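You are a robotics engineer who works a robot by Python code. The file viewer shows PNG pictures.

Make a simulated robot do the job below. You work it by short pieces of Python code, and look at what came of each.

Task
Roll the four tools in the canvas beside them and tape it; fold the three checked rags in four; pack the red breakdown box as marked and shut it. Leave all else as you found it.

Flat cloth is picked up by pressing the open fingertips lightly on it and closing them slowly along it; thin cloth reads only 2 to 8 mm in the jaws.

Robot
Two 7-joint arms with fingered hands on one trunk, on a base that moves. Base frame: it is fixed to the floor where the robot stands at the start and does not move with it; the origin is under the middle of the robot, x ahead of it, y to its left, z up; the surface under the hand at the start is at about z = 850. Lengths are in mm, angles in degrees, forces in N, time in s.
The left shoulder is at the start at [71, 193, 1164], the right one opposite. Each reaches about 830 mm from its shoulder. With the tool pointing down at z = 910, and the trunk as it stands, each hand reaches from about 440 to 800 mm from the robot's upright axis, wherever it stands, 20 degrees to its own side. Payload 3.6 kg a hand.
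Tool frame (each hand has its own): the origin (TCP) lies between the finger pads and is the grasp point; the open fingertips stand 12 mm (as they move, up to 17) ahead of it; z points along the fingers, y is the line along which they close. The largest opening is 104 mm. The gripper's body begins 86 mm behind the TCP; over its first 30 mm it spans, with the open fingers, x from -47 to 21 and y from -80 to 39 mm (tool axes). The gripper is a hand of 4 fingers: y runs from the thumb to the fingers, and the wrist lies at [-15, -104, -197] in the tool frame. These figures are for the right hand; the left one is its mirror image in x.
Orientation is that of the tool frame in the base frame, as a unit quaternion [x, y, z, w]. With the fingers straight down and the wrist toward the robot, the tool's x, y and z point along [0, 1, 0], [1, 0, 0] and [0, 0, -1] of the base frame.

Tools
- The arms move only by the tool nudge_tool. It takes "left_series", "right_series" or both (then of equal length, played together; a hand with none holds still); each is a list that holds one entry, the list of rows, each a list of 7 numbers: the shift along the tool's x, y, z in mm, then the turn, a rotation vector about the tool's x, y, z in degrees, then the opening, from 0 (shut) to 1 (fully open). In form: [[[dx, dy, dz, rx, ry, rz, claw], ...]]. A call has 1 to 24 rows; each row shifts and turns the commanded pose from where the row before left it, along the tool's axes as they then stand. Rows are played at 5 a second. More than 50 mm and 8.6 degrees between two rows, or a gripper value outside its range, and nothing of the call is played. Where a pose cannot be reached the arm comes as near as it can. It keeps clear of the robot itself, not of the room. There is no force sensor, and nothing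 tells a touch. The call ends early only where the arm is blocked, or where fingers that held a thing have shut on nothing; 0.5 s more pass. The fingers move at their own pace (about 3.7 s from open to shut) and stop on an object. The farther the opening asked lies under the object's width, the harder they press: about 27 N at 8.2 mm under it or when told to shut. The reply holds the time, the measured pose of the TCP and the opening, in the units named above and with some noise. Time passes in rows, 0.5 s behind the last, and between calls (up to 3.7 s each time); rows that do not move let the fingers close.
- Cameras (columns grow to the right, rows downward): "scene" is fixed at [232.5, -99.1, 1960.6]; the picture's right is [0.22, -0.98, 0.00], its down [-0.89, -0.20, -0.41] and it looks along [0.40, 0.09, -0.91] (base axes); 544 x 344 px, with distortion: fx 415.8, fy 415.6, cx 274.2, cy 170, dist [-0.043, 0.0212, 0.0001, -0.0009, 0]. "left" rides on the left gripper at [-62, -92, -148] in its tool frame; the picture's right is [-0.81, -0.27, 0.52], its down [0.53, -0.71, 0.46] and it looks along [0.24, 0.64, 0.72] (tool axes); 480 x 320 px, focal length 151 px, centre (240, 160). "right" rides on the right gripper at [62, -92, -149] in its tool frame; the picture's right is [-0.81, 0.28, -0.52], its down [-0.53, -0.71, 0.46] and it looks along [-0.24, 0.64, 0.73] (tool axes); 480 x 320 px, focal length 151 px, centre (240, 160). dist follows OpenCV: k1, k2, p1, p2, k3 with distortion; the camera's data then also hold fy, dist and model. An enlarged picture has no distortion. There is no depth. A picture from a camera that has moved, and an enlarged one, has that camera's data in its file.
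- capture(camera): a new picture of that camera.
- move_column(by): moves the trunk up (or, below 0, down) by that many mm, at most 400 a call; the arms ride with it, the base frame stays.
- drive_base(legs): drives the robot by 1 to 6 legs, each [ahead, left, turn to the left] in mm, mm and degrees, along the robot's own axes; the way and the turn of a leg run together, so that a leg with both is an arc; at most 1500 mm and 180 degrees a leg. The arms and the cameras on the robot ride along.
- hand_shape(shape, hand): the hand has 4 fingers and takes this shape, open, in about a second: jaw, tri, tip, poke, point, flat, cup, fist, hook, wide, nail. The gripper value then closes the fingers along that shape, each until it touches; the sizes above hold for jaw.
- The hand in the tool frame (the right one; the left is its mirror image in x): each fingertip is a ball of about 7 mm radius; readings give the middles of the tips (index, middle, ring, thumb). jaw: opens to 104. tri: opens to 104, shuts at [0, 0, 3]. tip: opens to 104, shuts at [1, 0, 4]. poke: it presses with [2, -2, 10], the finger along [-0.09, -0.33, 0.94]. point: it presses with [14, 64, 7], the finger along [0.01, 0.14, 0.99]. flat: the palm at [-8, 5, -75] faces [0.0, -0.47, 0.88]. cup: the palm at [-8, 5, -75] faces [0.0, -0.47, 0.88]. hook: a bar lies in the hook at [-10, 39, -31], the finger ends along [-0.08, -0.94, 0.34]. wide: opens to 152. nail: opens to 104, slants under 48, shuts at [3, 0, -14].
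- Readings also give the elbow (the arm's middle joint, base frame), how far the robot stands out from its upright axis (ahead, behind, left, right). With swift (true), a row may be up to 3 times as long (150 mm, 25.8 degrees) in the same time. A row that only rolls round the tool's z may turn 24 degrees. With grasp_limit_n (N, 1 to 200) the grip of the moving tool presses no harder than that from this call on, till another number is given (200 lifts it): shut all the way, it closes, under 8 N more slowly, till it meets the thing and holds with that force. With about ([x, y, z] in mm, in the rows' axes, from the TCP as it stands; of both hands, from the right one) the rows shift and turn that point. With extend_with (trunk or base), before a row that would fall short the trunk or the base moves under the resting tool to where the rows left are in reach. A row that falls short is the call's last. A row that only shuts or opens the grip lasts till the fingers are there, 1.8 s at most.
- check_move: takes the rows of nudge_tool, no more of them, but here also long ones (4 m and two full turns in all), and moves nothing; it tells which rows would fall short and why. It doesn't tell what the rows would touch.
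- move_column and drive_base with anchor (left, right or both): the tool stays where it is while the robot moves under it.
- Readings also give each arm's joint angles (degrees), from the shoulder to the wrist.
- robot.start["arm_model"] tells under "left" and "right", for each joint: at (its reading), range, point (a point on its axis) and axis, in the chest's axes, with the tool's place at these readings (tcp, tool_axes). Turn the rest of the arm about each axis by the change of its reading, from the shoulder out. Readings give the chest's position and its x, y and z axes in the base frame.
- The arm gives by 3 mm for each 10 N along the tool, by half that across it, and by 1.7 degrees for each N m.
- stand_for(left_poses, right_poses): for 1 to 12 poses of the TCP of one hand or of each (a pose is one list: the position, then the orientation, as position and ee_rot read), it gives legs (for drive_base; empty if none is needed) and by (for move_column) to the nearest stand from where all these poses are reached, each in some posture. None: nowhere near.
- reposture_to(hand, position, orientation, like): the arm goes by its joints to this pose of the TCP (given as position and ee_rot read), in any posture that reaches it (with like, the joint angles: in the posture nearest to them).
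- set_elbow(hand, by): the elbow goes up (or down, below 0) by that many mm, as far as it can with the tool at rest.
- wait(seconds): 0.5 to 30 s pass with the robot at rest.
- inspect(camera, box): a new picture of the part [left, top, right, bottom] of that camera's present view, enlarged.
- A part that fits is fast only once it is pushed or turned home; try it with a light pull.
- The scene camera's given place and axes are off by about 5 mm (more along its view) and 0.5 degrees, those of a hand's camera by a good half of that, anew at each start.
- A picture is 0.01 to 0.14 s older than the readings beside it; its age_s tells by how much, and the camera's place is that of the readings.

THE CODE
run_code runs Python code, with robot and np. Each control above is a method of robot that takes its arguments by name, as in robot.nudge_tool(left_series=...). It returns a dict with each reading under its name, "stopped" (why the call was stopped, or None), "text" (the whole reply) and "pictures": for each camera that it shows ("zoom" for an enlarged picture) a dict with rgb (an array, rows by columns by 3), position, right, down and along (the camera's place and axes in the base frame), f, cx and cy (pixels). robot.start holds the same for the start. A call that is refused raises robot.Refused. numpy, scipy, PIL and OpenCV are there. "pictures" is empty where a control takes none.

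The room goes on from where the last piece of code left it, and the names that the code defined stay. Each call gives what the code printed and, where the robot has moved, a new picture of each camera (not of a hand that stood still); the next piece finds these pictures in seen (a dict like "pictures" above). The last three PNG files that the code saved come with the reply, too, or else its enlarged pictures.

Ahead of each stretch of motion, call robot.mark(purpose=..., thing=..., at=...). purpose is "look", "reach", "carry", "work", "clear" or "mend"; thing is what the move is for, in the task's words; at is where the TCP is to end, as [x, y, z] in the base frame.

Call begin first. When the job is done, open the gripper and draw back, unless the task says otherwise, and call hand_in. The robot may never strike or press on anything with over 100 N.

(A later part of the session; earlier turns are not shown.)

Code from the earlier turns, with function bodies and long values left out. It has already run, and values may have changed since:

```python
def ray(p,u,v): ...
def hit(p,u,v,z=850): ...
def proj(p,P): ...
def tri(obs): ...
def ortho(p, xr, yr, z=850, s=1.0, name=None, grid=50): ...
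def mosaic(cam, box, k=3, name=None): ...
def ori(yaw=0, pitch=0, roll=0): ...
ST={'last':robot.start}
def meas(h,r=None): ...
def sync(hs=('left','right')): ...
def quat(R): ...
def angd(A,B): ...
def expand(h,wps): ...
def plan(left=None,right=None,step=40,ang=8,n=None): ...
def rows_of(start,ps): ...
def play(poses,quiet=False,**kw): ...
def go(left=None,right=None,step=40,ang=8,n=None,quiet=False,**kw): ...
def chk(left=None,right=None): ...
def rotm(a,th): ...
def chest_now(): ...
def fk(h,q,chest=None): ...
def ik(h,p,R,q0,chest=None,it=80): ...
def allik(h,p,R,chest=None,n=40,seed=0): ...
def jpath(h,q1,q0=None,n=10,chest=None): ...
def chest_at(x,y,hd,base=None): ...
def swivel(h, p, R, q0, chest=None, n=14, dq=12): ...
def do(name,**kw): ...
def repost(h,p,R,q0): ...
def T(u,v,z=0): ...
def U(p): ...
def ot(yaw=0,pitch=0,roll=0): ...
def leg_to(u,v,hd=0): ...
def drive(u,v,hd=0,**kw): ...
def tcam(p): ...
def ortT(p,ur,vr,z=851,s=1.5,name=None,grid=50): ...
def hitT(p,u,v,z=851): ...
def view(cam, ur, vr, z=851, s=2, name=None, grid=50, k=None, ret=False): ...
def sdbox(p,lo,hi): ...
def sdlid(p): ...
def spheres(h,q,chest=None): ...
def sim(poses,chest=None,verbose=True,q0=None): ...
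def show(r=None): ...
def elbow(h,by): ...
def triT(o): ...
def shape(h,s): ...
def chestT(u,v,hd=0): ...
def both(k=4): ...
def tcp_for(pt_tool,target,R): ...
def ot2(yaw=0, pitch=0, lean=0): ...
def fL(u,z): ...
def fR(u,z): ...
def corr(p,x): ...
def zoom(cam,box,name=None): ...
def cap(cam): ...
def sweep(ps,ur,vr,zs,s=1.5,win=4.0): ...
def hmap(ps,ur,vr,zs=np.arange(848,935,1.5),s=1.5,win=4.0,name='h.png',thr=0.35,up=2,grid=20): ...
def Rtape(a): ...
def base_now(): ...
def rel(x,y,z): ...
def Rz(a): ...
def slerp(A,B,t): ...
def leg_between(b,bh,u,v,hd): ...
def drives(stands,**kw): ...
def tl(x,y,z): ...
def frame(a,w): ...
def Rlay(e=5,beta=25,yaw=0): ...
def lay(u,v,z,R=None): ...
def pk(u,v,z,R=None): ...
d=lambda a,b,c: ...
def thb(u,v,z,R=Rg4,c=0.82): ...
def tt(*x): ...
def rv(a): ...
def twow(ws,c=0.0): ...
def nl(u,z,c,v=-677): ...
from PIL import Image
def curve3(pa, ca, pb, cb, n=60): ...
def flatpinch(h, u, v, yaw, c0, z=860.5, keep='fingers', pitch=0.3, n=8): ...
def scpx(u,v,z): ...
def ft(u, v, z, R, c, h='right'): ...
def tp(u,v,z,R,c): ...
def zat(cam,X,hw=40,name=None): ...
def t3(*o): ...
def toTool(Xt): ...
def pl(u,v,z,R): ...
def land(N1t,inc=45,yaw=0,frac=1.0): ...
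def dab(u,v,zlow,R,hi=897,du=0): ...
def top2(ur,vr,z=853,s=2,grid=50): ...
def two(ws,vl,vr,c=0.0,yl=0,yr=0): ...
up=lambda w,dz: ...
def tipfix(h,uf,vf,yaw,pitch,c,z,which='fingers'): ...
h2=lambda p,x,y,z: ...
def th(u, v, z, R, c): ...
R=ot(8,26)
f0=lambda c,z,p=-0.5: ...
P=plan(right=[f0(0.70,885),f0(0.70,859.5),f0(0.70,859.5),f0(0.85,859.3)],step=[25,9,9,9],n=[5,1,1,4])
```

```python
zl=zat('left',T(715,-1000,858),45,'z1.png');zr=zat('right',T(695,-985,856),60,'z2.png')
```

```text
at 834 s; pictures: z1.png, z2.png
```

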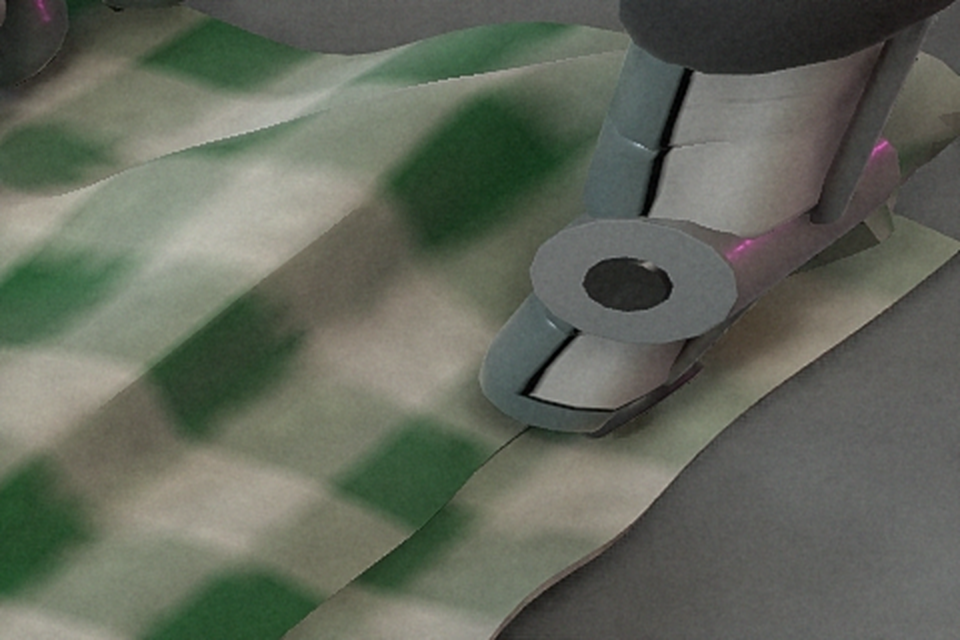

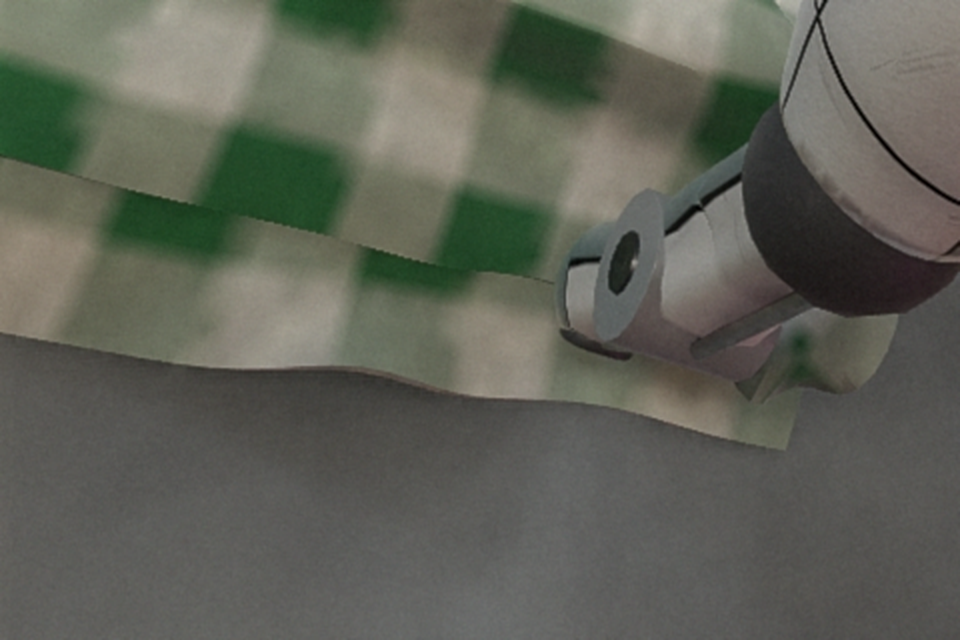

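```python
R=ot(0,2.0)
P=plan(right=[(T(745,-1000,861.5),R,0.85),(T(724,-1000,861.5),R,0.85),(T(722,-1000,880),R,0.85),(T(715,-1040,930),ot(10,0),0.5)],step=[6,6,15,25]);play(P)
ml,mr=top2((640,850),(-1070,-880),z=855,s=3,grid=20)
Image.fromarray(np.hstack([np.array(Image.open('a.png')),np.array(Image.open('b.png'))])).save('c.png')
```

```text
left uv [ 690.67 -744.25  944.9 ] err [ 0.67  0.75 -0.1 ] 0.1 w 37.6 q [111  45 -86 118  49 -81  75] elb [ 474.23 -462.11 1138.  ]
right uv [  714.91 -1039.39   930.6 ] err [-0.09  0.61  0.6 ] 0.2 w 55.2 q [102  56 -76 112  54 -67  49] elb [  424.87 -1290.04  1117.  ]
t 836.8 base [ 161.02 -853.27] 0.0 chest [ 216.75 -853.91 1176.3 ] stopped None
at 837 s; pictures: scene, right, a.png, b.png, c.png
```

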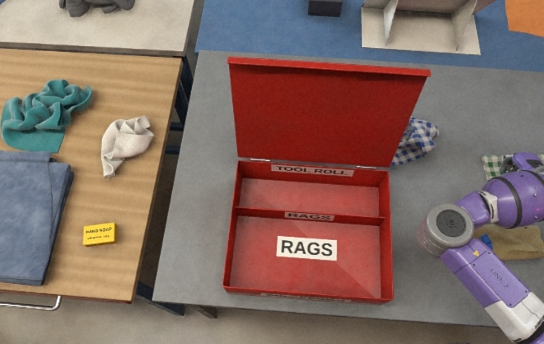

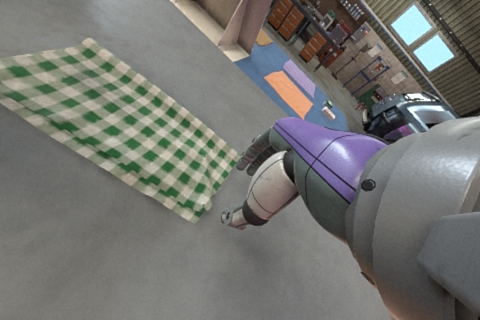

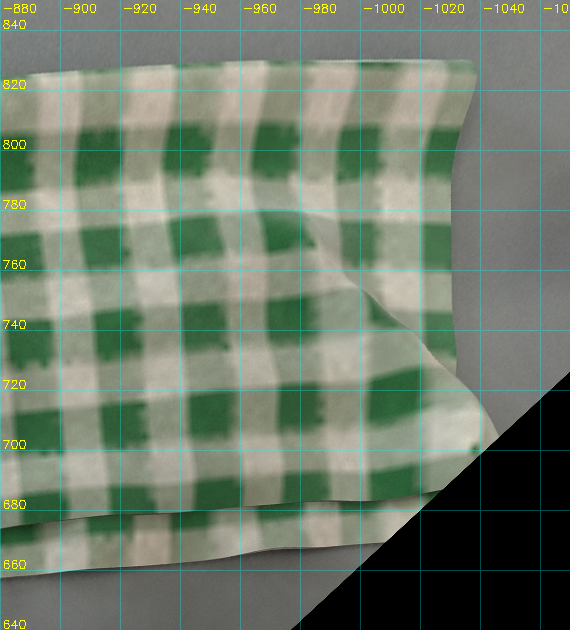

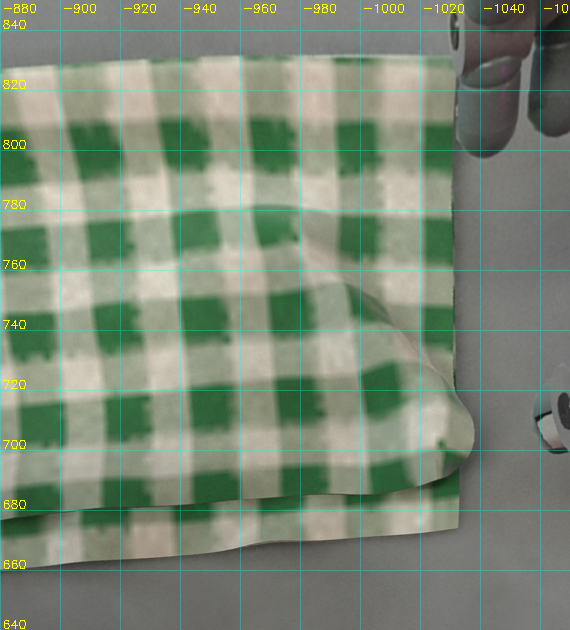

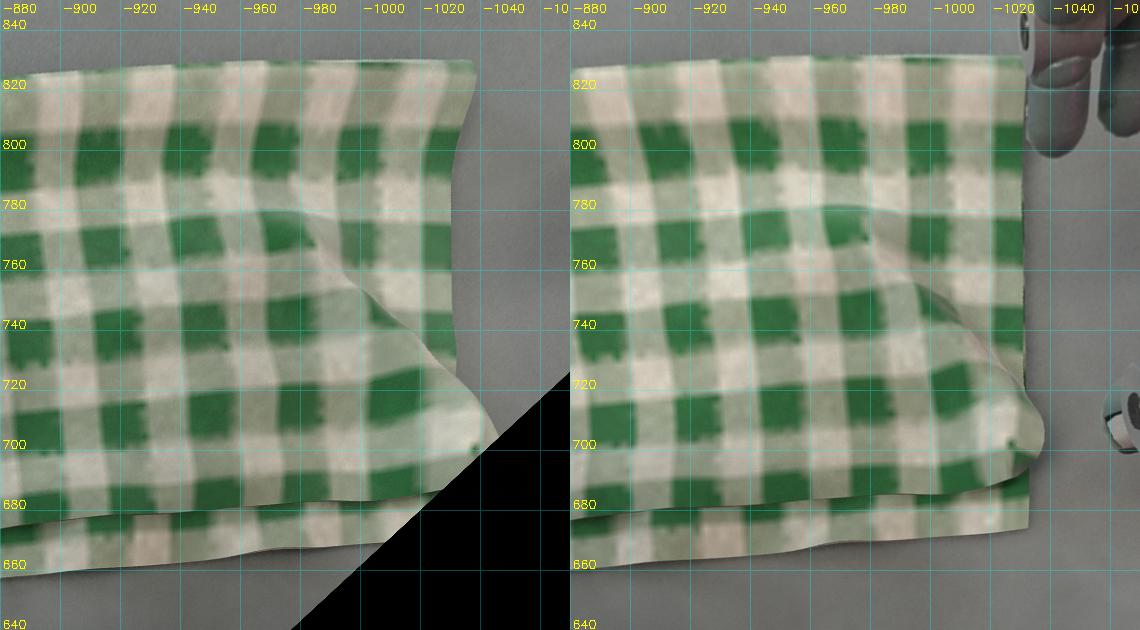

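```python
robot.mark(purpose='reach',thing='green checked rag',at=T(741,-881,858).tolist())
o2,c2=flatpinch('right',741,-881.5,95,0.46,z=858.6,keep='mid',pitch=0.0)
Pt=plan(right=[up(o2,14),o2,(T(741,-1020,1045),ot(92,0),0),(T(741,-1235,868),ot(90,0),0)],left=[(T(715,-620,950),ot(-25,0),0.35)]);sim(Pt)
P=plan(right=[(T(738,-905,915),ot(80,0),0.46),up(o2,14),o2,o2],left=[(T(715,-620,950),ot(-25,0),0.35)],step=[30,20,7,7],ang=8.4,n=[1,1,2,1]);sim(P);play(P)
ml,mr=top2((640,850),(-1000,-770),z=853,s=3,grid=20)
```

```text
left rows 25 fail None {'box': (121, 'elbow', 3), 'lid': (140, 'flange', 10), 'table': (128, 'palm', 1)} q [111.21  64.58 -84.77 106.71  74.39 -54.64  20.89] elb [ 392.87 -391.71 1149.9 ]
right rows 25 fail 24 {'box': (437, 'palm', 10), 'lid': (436, 'palm', 10), 'table': (41, 'palm', 11)} q [ 105.32   34.08  -71.94   11.13  111.13  -96.67 -114.11] elb [  504.04 -1197.87  1114.44]
arm-arm 164 0
left rows 15 fail None {'box': (121, 'elbow', 3), 'lid': (140, 'flange', 8), 'table': (128, 'palm', 0)} q [111.25  64.58 -84.82 106.72  74.4  -54.62  20.9 ] elb [ 392.87 -391.7  1149.99]
right rows 15 fail None {'box': (437, 'palm', 11), 'lid': (436, 'palm', 11), 'table': (41, 'palm', 14)} q [ 99.32  22.25 -75.59  61.64 104.19 -69.14 -64.21] elb [  520.55 -1137.92  1076.65]
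arm-arm 167 0
left uv [ 715.37 -619.74  950.7 ] err [0.37 0.26 0.7 ] 0.2 w 37.6 q [111  64 -85 106  74 -54  21] elb [ 392.78 -392.14 1151.  ]
right uv [ 740.58 -880.34  862.7 ] err [-0.42  1.16  4.1 ] 0.2 w 49.6 q [ 99  22 -74  62 103 -70 -64] elb [  520.87 -1136.77  1077.  ]
t 840.3 base [ 161.12 -853.29] 0.0 chest [ 215.83 -853.98 1177.4 ] stopped None
at 840 s; pictures: scene, right, left, a.png, b.png
```

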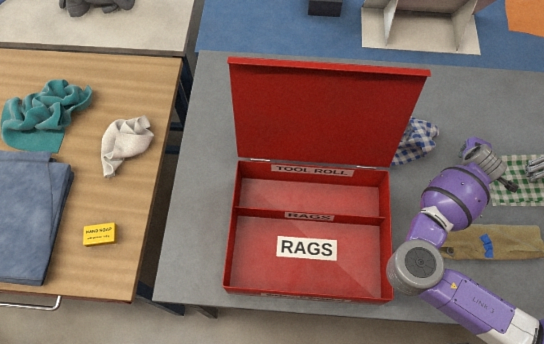

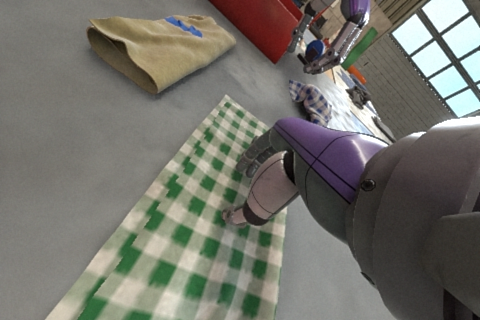

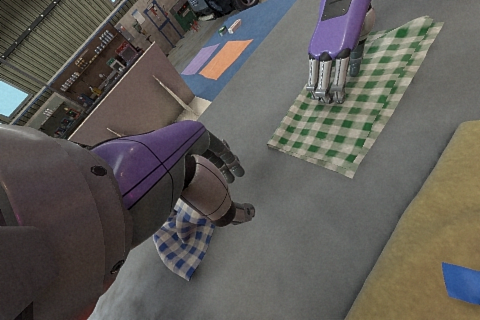

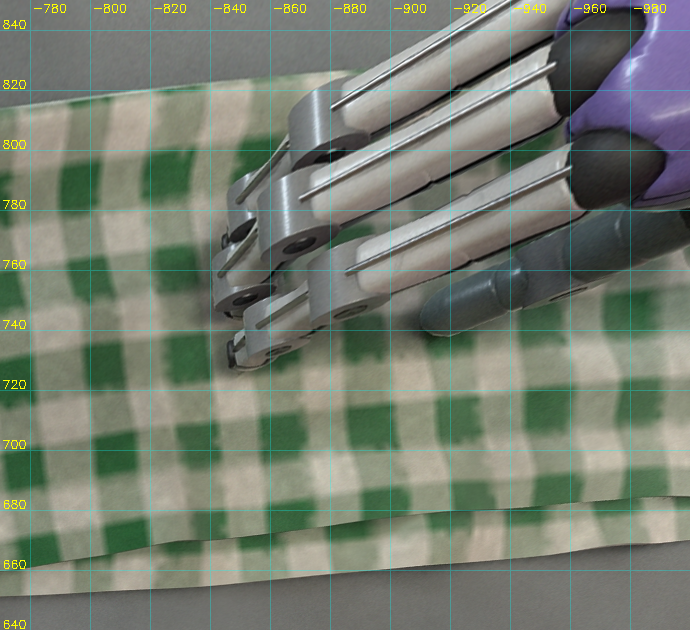

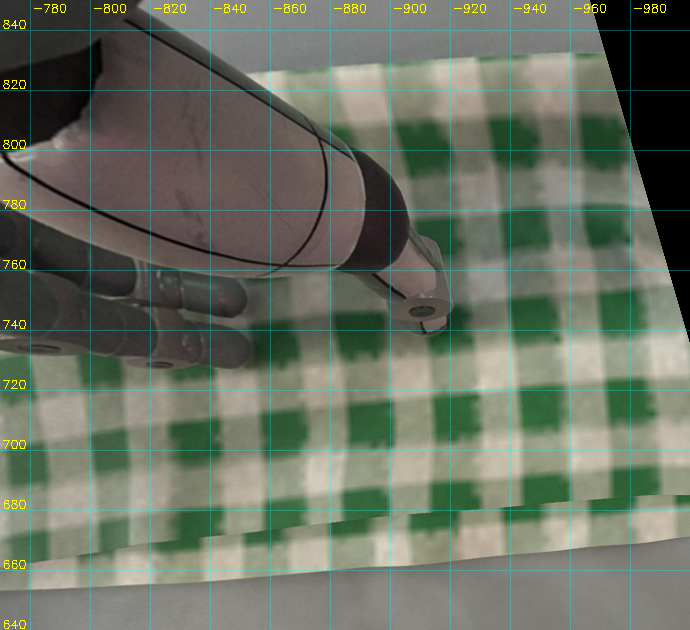

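```python
P=plan(right=[(o2[0],o2[1],0.27)],n=[5]);play(P,grasp_limit_n=18)
ml,mr=top2((640,850),(-1060,-700),z=853,s=2.5,grid=20)
zr=zat('right',T(720,-881,860),55,'z2.png')
```

```text
left uv [ 715.6  -619.57  950.9 ] err [0.6  0.43 0.9 ] 0.2 w 37.6 q [111  64 -85 106  74 -54  21] elb [ 392.78 -392.14 1151.  ]
right uv [ 740.76 -879.86  861.  ] err [-0.24  1.64  2.4 ] 0.4 w 21.8 q [ 99  22 -74  62 103 -70 -64] elb [  519.9  -1136.52  1075.  ]
t 842.9 base [ 161.13 -853.19] 0.0 chest [ 216.17 -853.72 1177.4 ] stopped None
at 843 s; pictures: scene, right, a.png, b.png, z2.png
```

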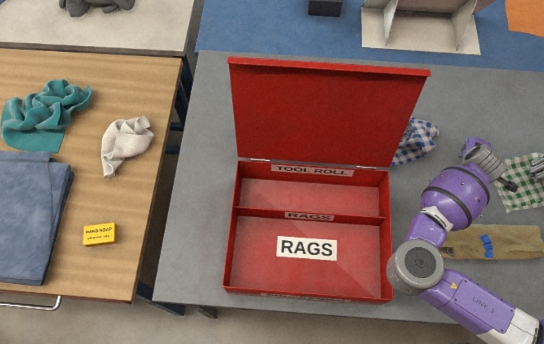

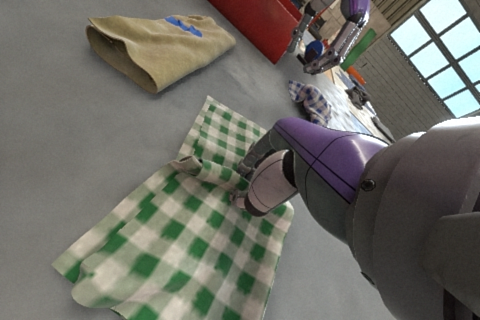

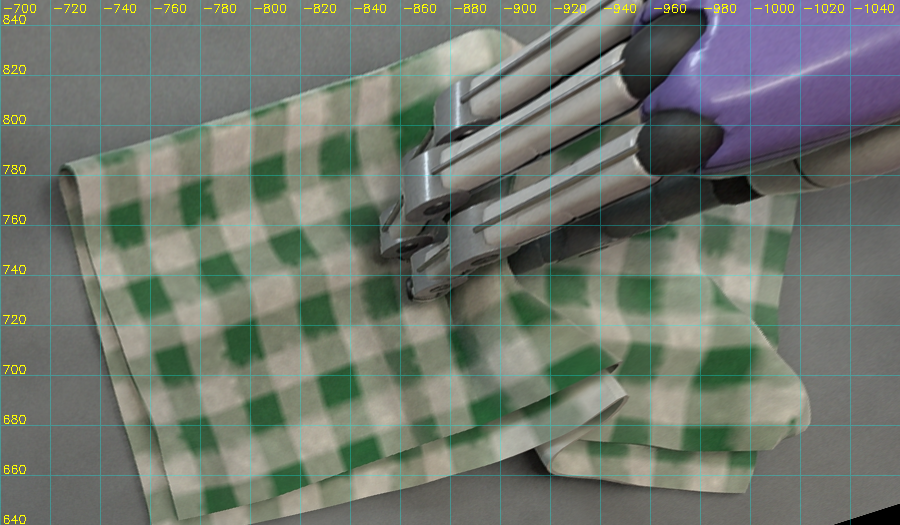

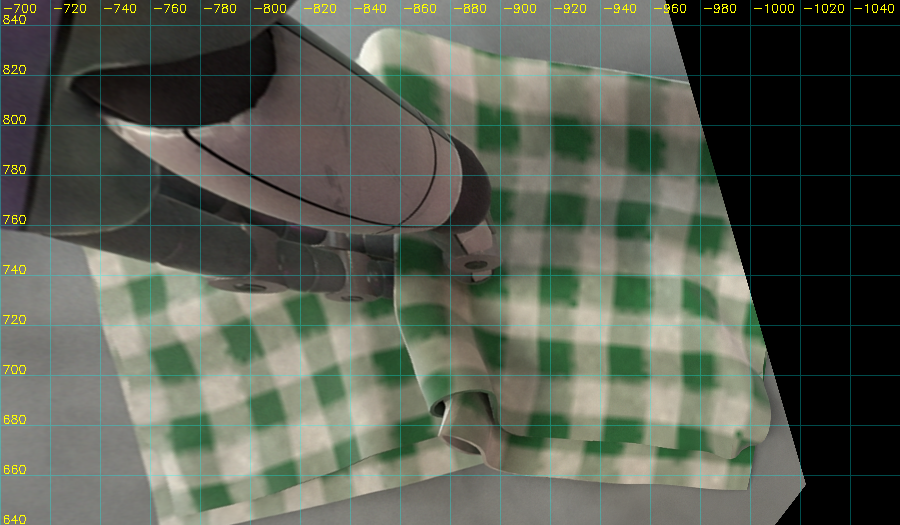

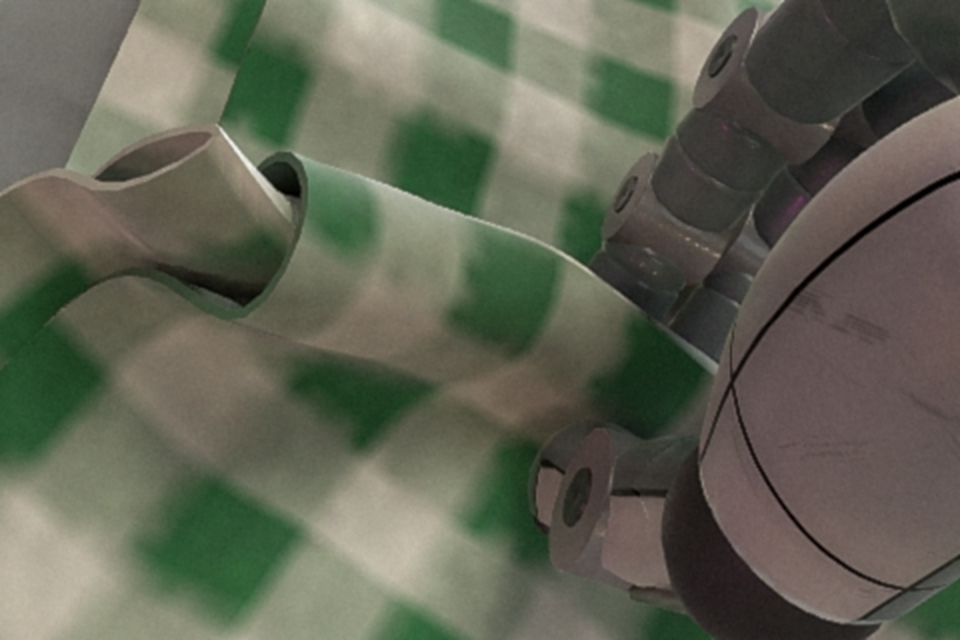

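```python
P=plan(right=[c2,c2],n=[5,2]);play(P,grasp_limit_n=18)
robot.mark(purpose='work',thing='green checked rag',at=T(725,-1000,1040).tolist())
P=plan(right=[(T(741,-881.5,880),ot(95,0),0),(T(738,-890,985),ot(93,0),0),(T(725,-960,1040),ot(90,0),0)],step=[7,18,22]);sim(P);play(P)
a=mosaic('left',[260,0,480,200],4,'z1.png');b=mosaic('right',[80,100,320,320],4,'z2.png')
```

```text
left uv [ 715.5  -619.56  950.8 ] err [0.5  0.44 0.8 ] 0.2 w 37.6 q [111  64 -85 106  74 -54  21] elb [ 392.78 -392.14 1151.  ]
right uv [ 741.22 -880.13  862.4 ] err [0.22 1.37 3.1 ] 0.4 w 8.6 q [ 99  22 -74  61 103 -70 -64] elb [  519.9  -1136.52  1076.  ]
t 845.5 base [ 161.13 -853.19] 0.0 chest [ 216.05 -853.81 1177.4 ] stopped None
right rows 14 fail None {'box': (437, 'palm', 0), 'lid': (436, 'palm', 2), 'table': (48, 'palm', 0)} q [113.34  36.24 -68.29  75.39 110.03 -83.6  -50.01] elb [  502.   -1208.49  1156.42]
arm-arm 190 5
left uv [ 715.86 -619.82  950.7 ] err [0.86 0.18 0.7 ] 0.2 w 37.6 q [111  65 -85 106  74 -54  21] elb [ 392.78 -392.14 1151.  ]
right uv [ 724.46 -960.23 1040.1 ] err [-0.54 -0.23  0.1 ] 0.4 w 7.3 q [114  36 -68  75 110 -84 -50] elb [  502.9  -1208.79  1157.  ]
t 848.7 base [ 161.02 -853.27] 0.0 chest [ 216.52 -854.08 1177.1 ] stopped None
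at 851 s; pictures: scene, right, z1.png, z2.png
```

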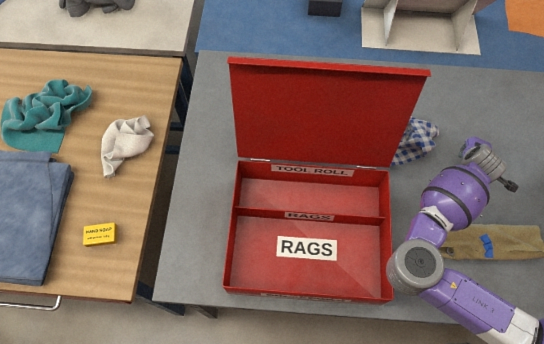

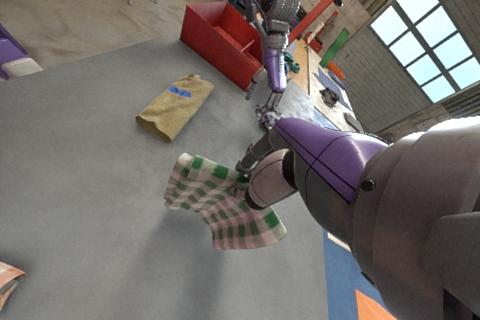

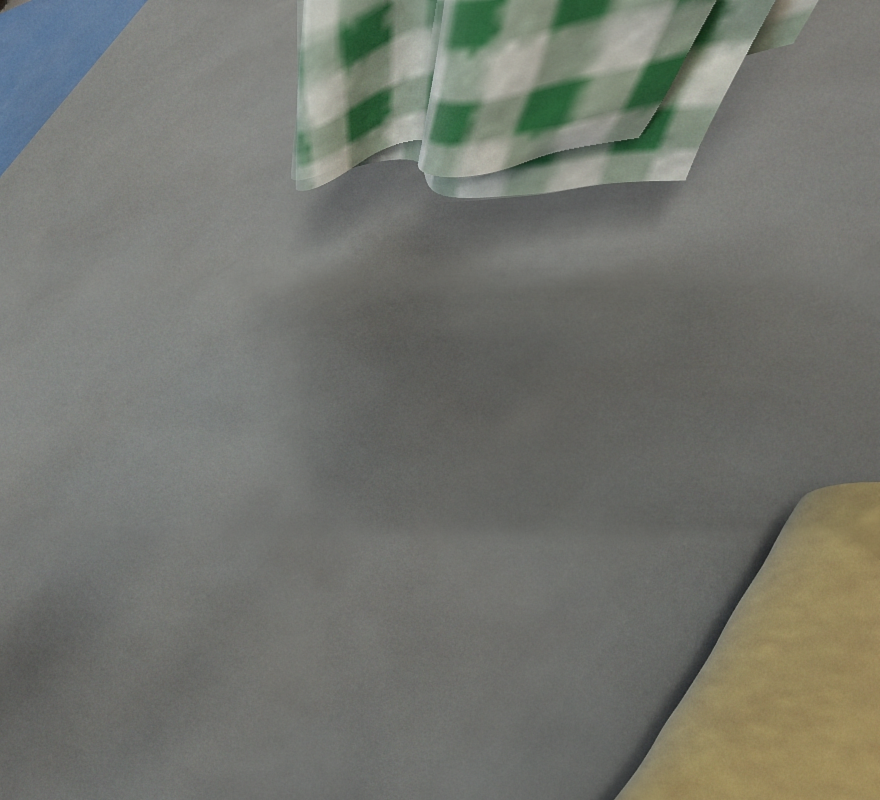

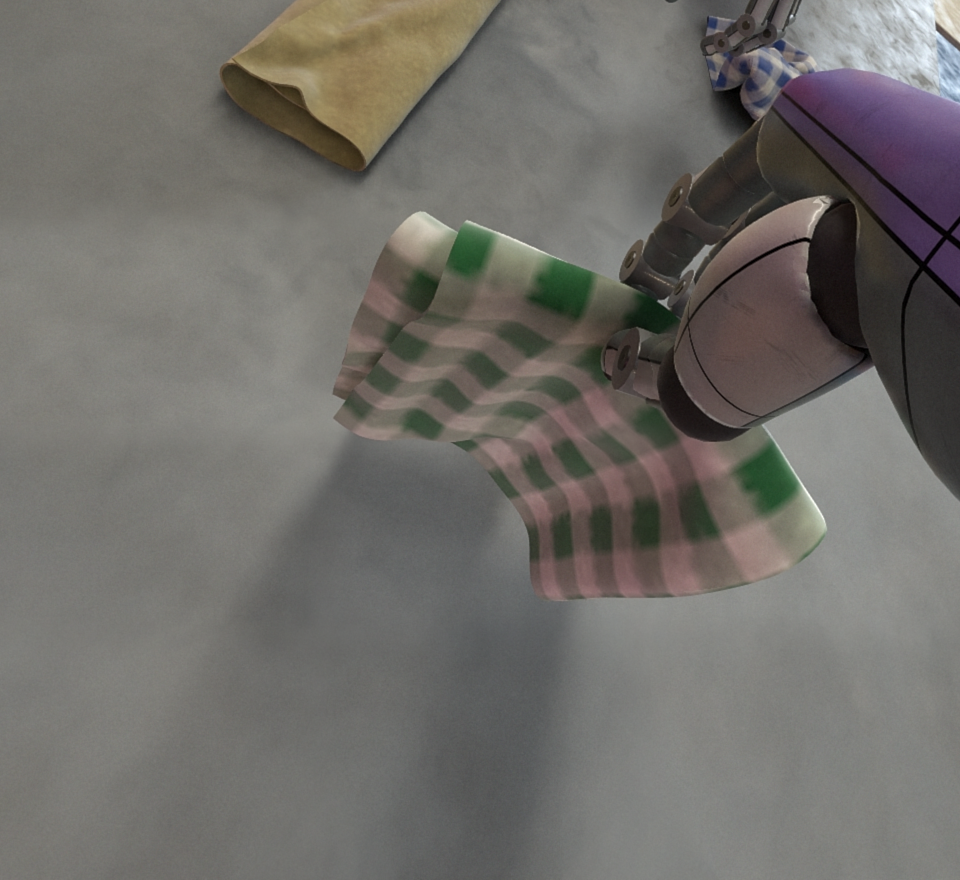

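```python
robot.mark(purpose='work',thing='green checked rag',at=T(708,-1205,868).tolist())
R=ot(84,0)
P=plan(right=[(T(728,-1005,1005),ot(86,0),0),(T(725,-1040,978),R,0),(T(720,-1090,938),R,0),(T(715,-1140,897),R,0),(T(711,-1180,874),R,0),(T(708,-1205,868),R,0)],step=22);res=sim(P)
```

```text
right rows 17 fail None {'box': (543, 'palm', 0), 'lid': (526, 'palm', 0), 'table': (50, 'palm', 16)} q [ 94.46  54.64 -67.47  57.32 114.26 -82.09 -87.64] elb [  424.9  -1285.15  1096.36]
arm-arm 289 0
at 851 s; pictures: none, as the robot has not moved
```

```python
play(P,True)
robot.mark(purpose='clear',thing='green checked rag',at=T(705,-1200,940).tolist())
P=plan(right=[(T(708,-1208,869),R,0.38),(T(708,-1208,869),R,0.38),(T(708,-1212,925),R,0.38),(T(700,-1185,965),ot(65,0),0.38)],n=[3,3,3,3]);sim(P);play(P)
mr=view('right',(600,840),(-1270,-1020),z=858,s=3,name='b.png',grid=20)
z=zat('left',T(720,-1120,860),35,'c.png')
```

```text
right rows 12 fail None {'box': (730, 'elbow', 0), 'lid': (742, 'palm', 11), 'table': (50, 'palm', 0)} q [ 99.95  65.74 -65.02  80.25 111.   -74.46 -54.89] elb [  383.48 -1319.69  1132.28]
arm-arm 497 11
left uv [ 715.91 -619.52  950.5 ] err [0.91 0.48 0.5 ] 0.2 w 37.6 q [111  65 -85 106  75 -54  21] elb [ 392.93 -391.15 1150.  ]
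right uv [  700.9  -1183.52   965.  ] err [0.9  1.48 0.  ] 0.3 w 38.4 q [101  66 -66  80 111 -74 -54] elb [  385.03 -1319.41  1133.  ]
t 858.1 base [ 161.03 -853.17] 0.0 chest [ 216.76 -853.81 1176.4 ] stopped None
at 858 s; pictures: scene, right, b.png, c.png
```

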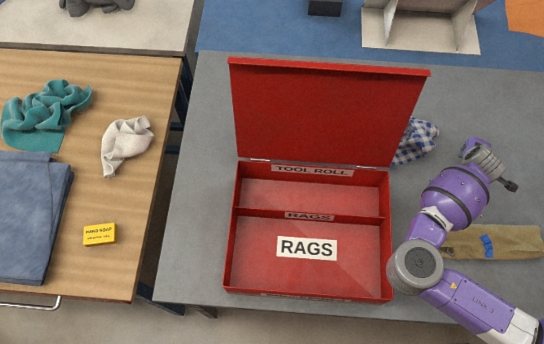

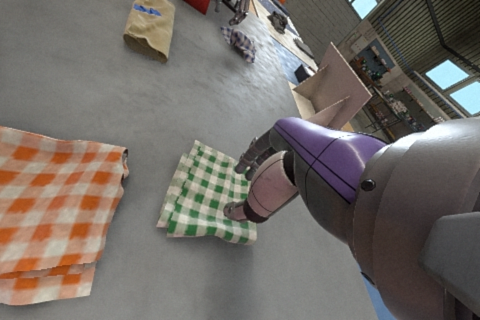

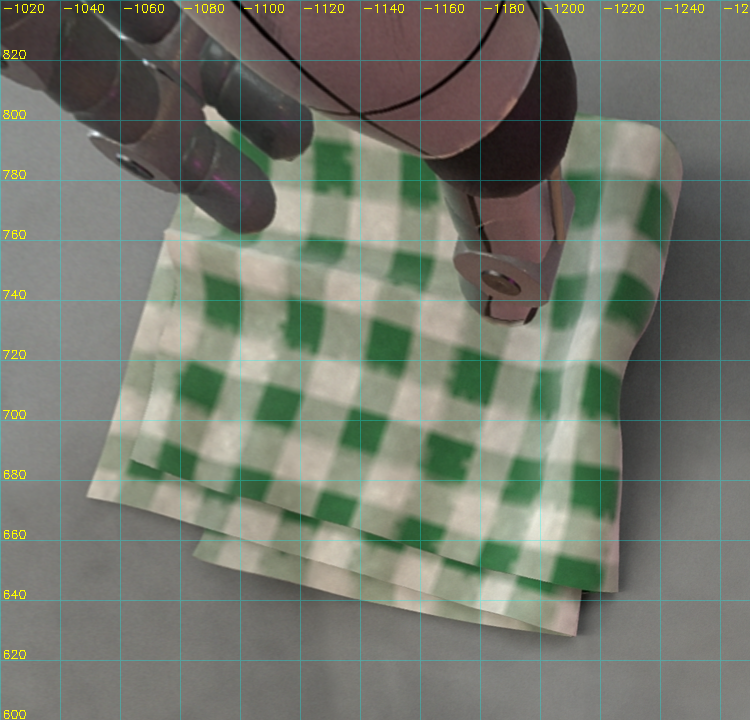

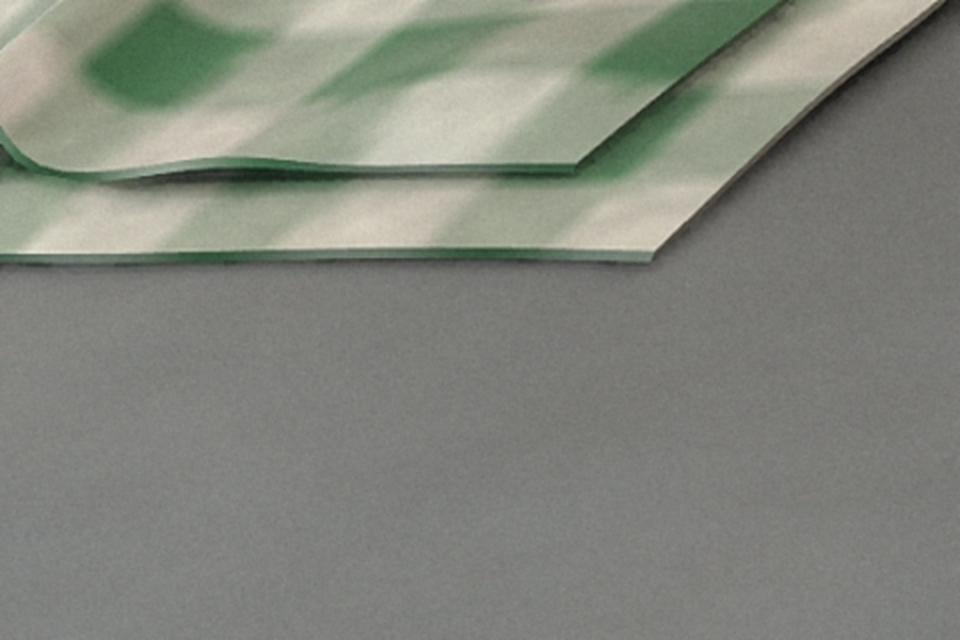

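```python
a=mosaic('left',[130,180,250,300],6,'z1.png');Image.open('z1.png').resize((1080,1080),Image.LANCZOS).save('z1.png')
z=zat('right',T(850,-490,870),30,'z2.png')
```

```text
at 858 s; pictures: z1.png, z2.png
```

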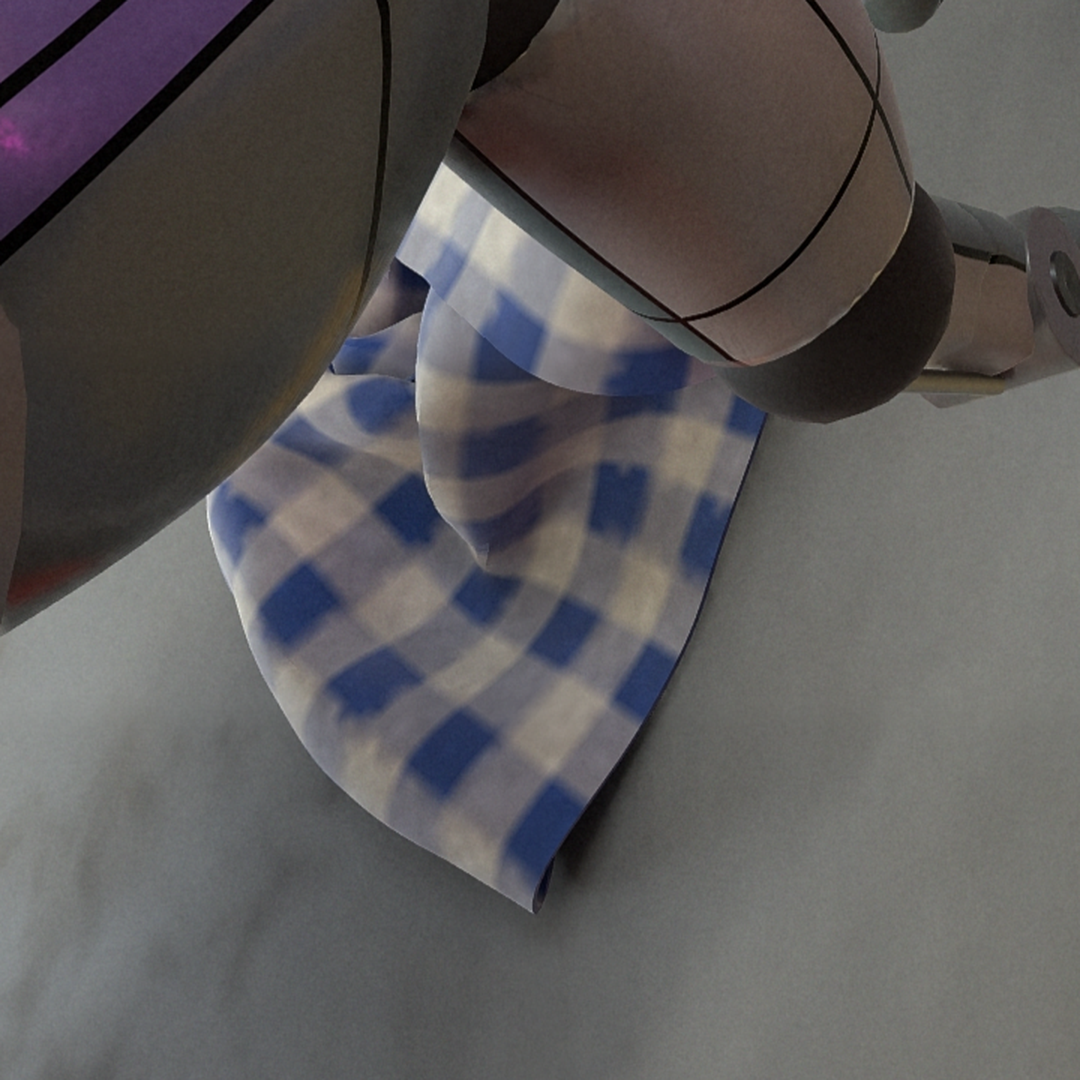

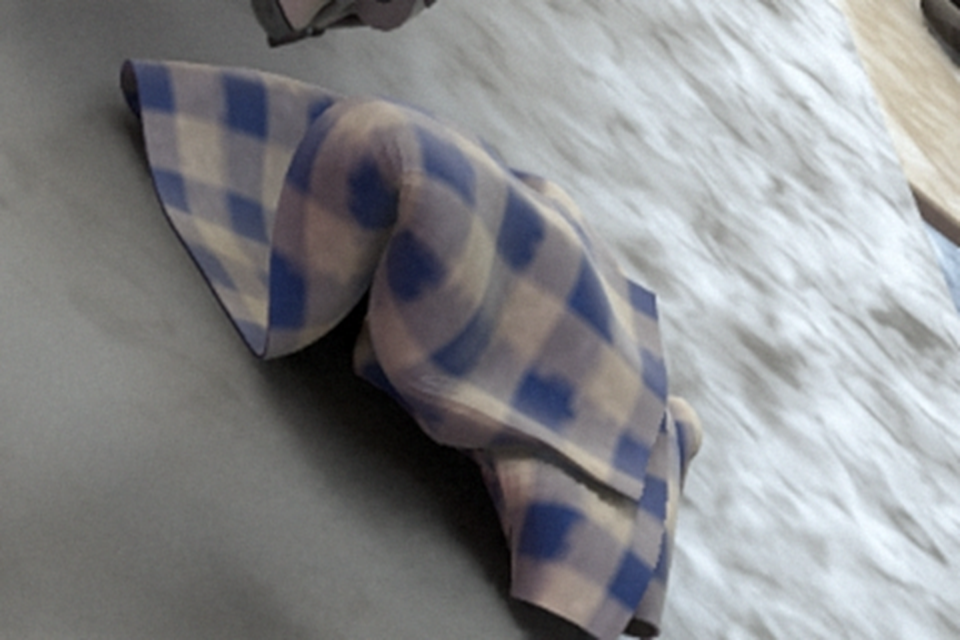

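```python
robot.mark(purpose='reach',thing='blue checked rag',at=T(860,-490,960).tolist())
P=plan(left=[(T(800,-530,975),ot(0,0),0.35),(T(850,-480,965),ot(15,0),0.35)],right=[(T(790,-790,960),ot(40,0),0.35)],step=40,ang=8.4);sim(P)
```

```text
left rows 13 fail None {'box': (124, 'forearm', 0), 'lid': (45, 'forearm', 12), 'table': (134, 'palm', 0)} q [114.92  49.05 -84.86  64.71  66.31 -60.1   35.73] elb [ 459.87 -444.19 1156.44]
right rows 13 fail None {'box': (381, 'palm', 12), 'lid': (370, 'palm', 12), 'table': (142, 'palm', 12)} q [111.17  14.54 -80.3   73.27  68.93 -60.47  20.48] elb [  542.32 -1096.3   1133.86]
arm-arm 172 10
at 858 s; pictures: none, as the robot has not moved
```

```python
play(P)
ml,mr=top2((740,990),(-630,-370),z=880,s=3,grid=20)
z=zat('left',T(885,-500,890),50,'z1.png')
```

```text
left uv [ 850.98 -480.05  965.7 ] err [ 0.98 -0.05  0.7 ] 0.1 w 37.6 q [115  49 -85  64  66 -60  36] elb [ 460.65 -444.89 1157.  ]
right uv [ 789.36 -789.21  958.3 ] err [-0.64  0.79 -1.7 ] 0.6 w 37.4 q [111  14 -81  73  69 -60  20] elb [  542.3  -1095.41  1134.  ]
t 861.4 base [ 161.02 -853.27] 0.0 chest [ 216.85 -853.93 1176.6 ] stopped None
at 861 s; pictures: scene, right, left, a.png, b.png, z1.png
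```

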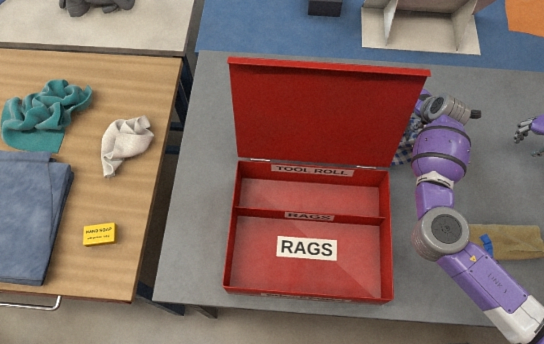

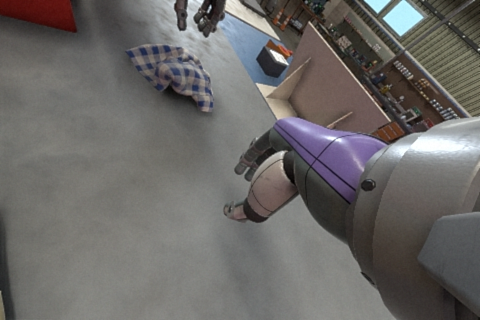

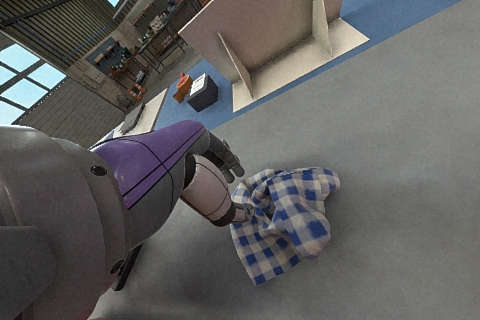

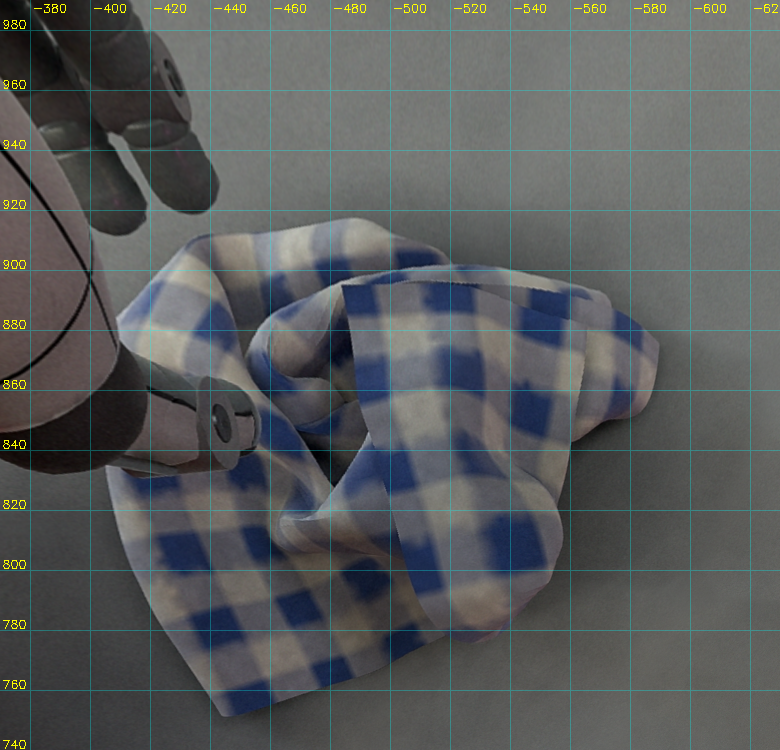

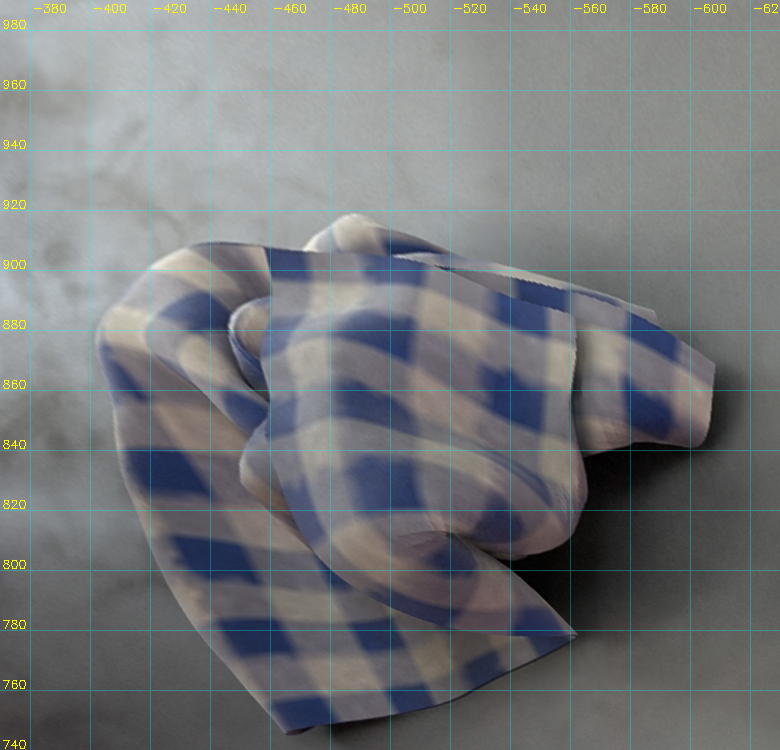

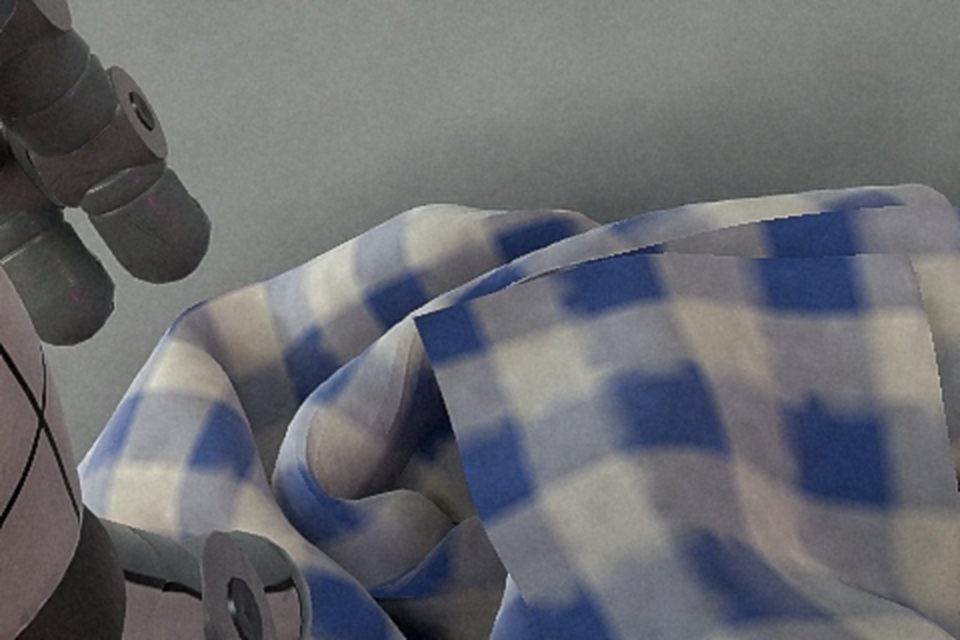

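```python
zl=zat('left',T(865,-495,890),50,'z1.png');zr=zat('right',T(865,-495,890),26,'z2.png')
hm=hmap([ml,mr],(790,930),(-580,-420),np.arange(850,930,0.75),s=3,win=2.5,name='c.png',grid=10)
```

```text
at 861 s; pictures: z1.png, z2.png, c.png
```

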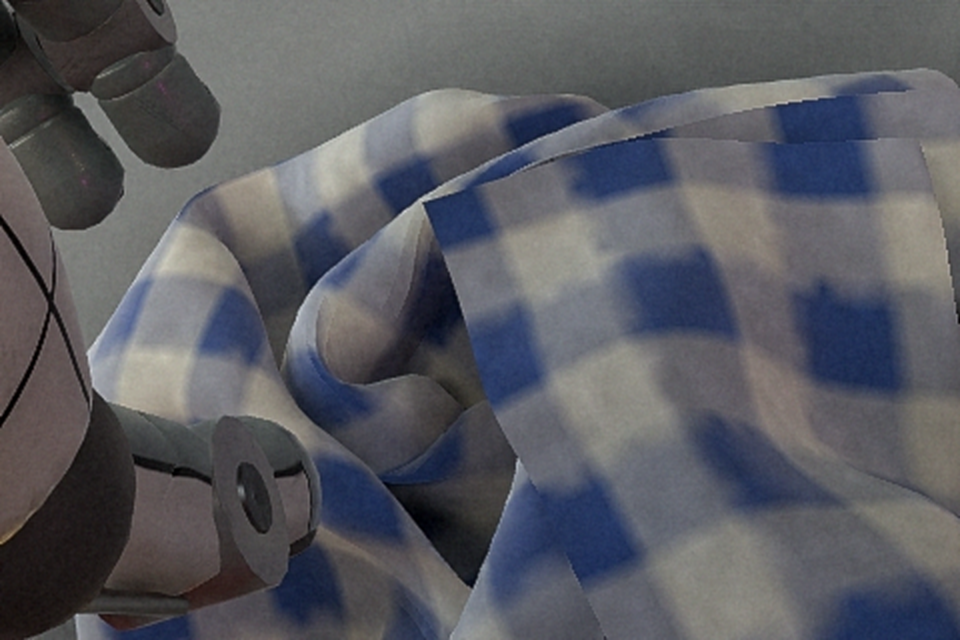

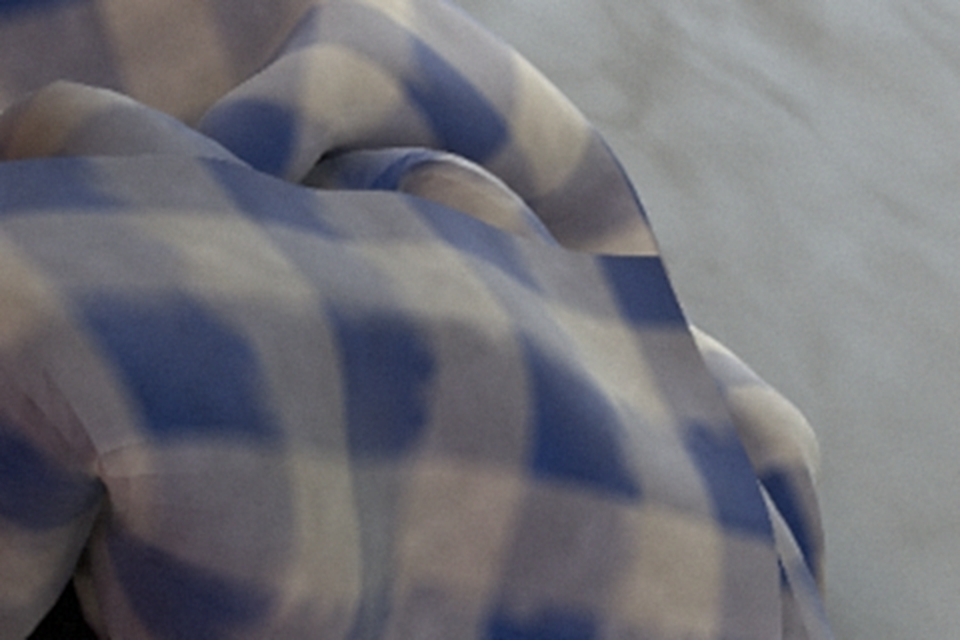

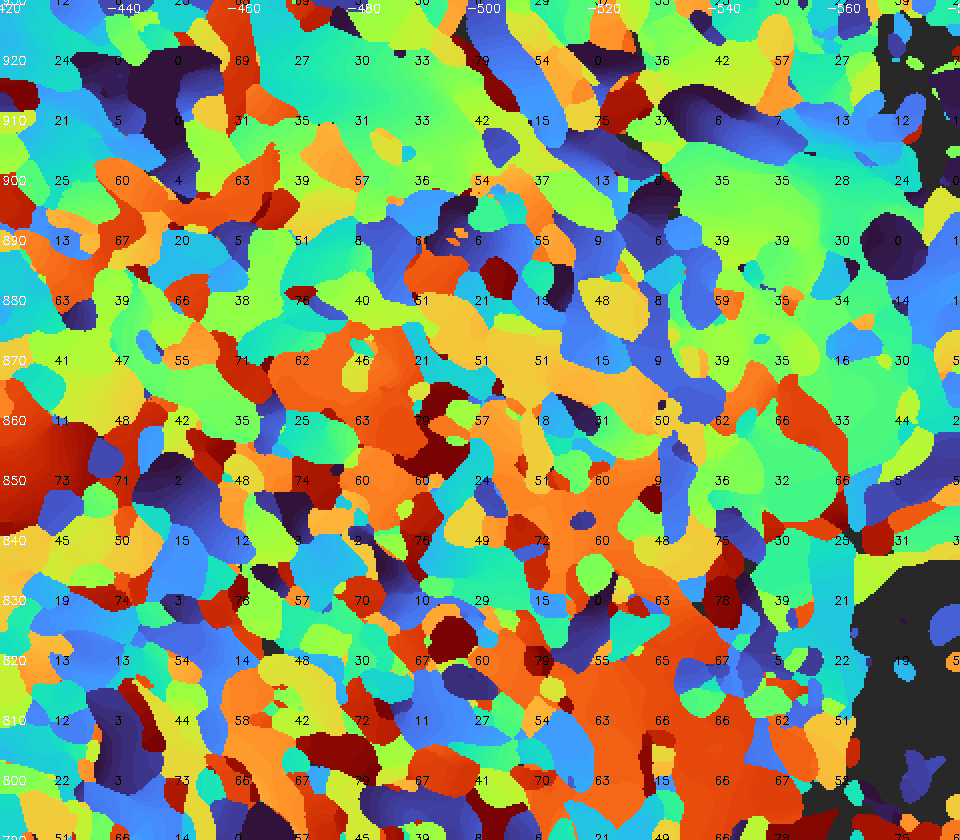

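```python
for nm,pl_,pr_ in (('corner',(423,203),(661,257)),('c sq edge',(443,250),(598,256)),('c sq in',(497,235),(632,323)),('c sq far',(474,187),(690,323)),('sq2 edge far',(466,322),(508,228)),('sq2 edge near',(497,407),(405,195)),('sq2 in near',(545,383),(440,243)),('sq3 edge',(522,462),(318,193)),('far sq2 r',(662,138),(772,540)),('inner sq',(735,337),(535,470)),('tube behind',(505,145),(760,470)),('knob top',(320,300),(470,165))):
    print(nm,t3((zl,*pl_),(zr,*pr_)))
```

```text
corner (array([ 882.41, -492.81,  906.06]), array([1.1, 1.1]))
c sq edge (array([ 873.45, -494.61,  905.61]), array([0.9, 0.9]))
c sq in (array([ 874.56, -503.45,  903.94]), array([1.3, 1.3]))
c sq far (array([ 883.66, -501.17,  903.93]), array([1.1, 1.1]))
sq2 edge far (array([ 859.78, -497.19,  908.3 ]), array([0.9, 0.9]))
sq2 edge near (array([ 844.81, -500.68,  911.77]), array([0.9, 0.9]))
sq2 in near (array([ 846.28, -508.34,  912.1 ]), array([0.7, 0.7]))
sq3 edge (array([ 835.71, -502.07,  910.55]), array([0.2, 0.2]))
far sq2 r (array([ 884.88, -531.04,  898.35]), array([0.8, 0.8]))
inner sq (array([ 849.18, -534.56,  905.32]), array([1.1, 1.1]))
tube behind (array([ 898.89, -503.24,  886.98]), array([1.7, 1.7]))
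knob top (array([ 872.89, -467.16,  895.69]), array([1.4, 1.4]))
at 861 s; pictures: none, as the robot has not moved
```

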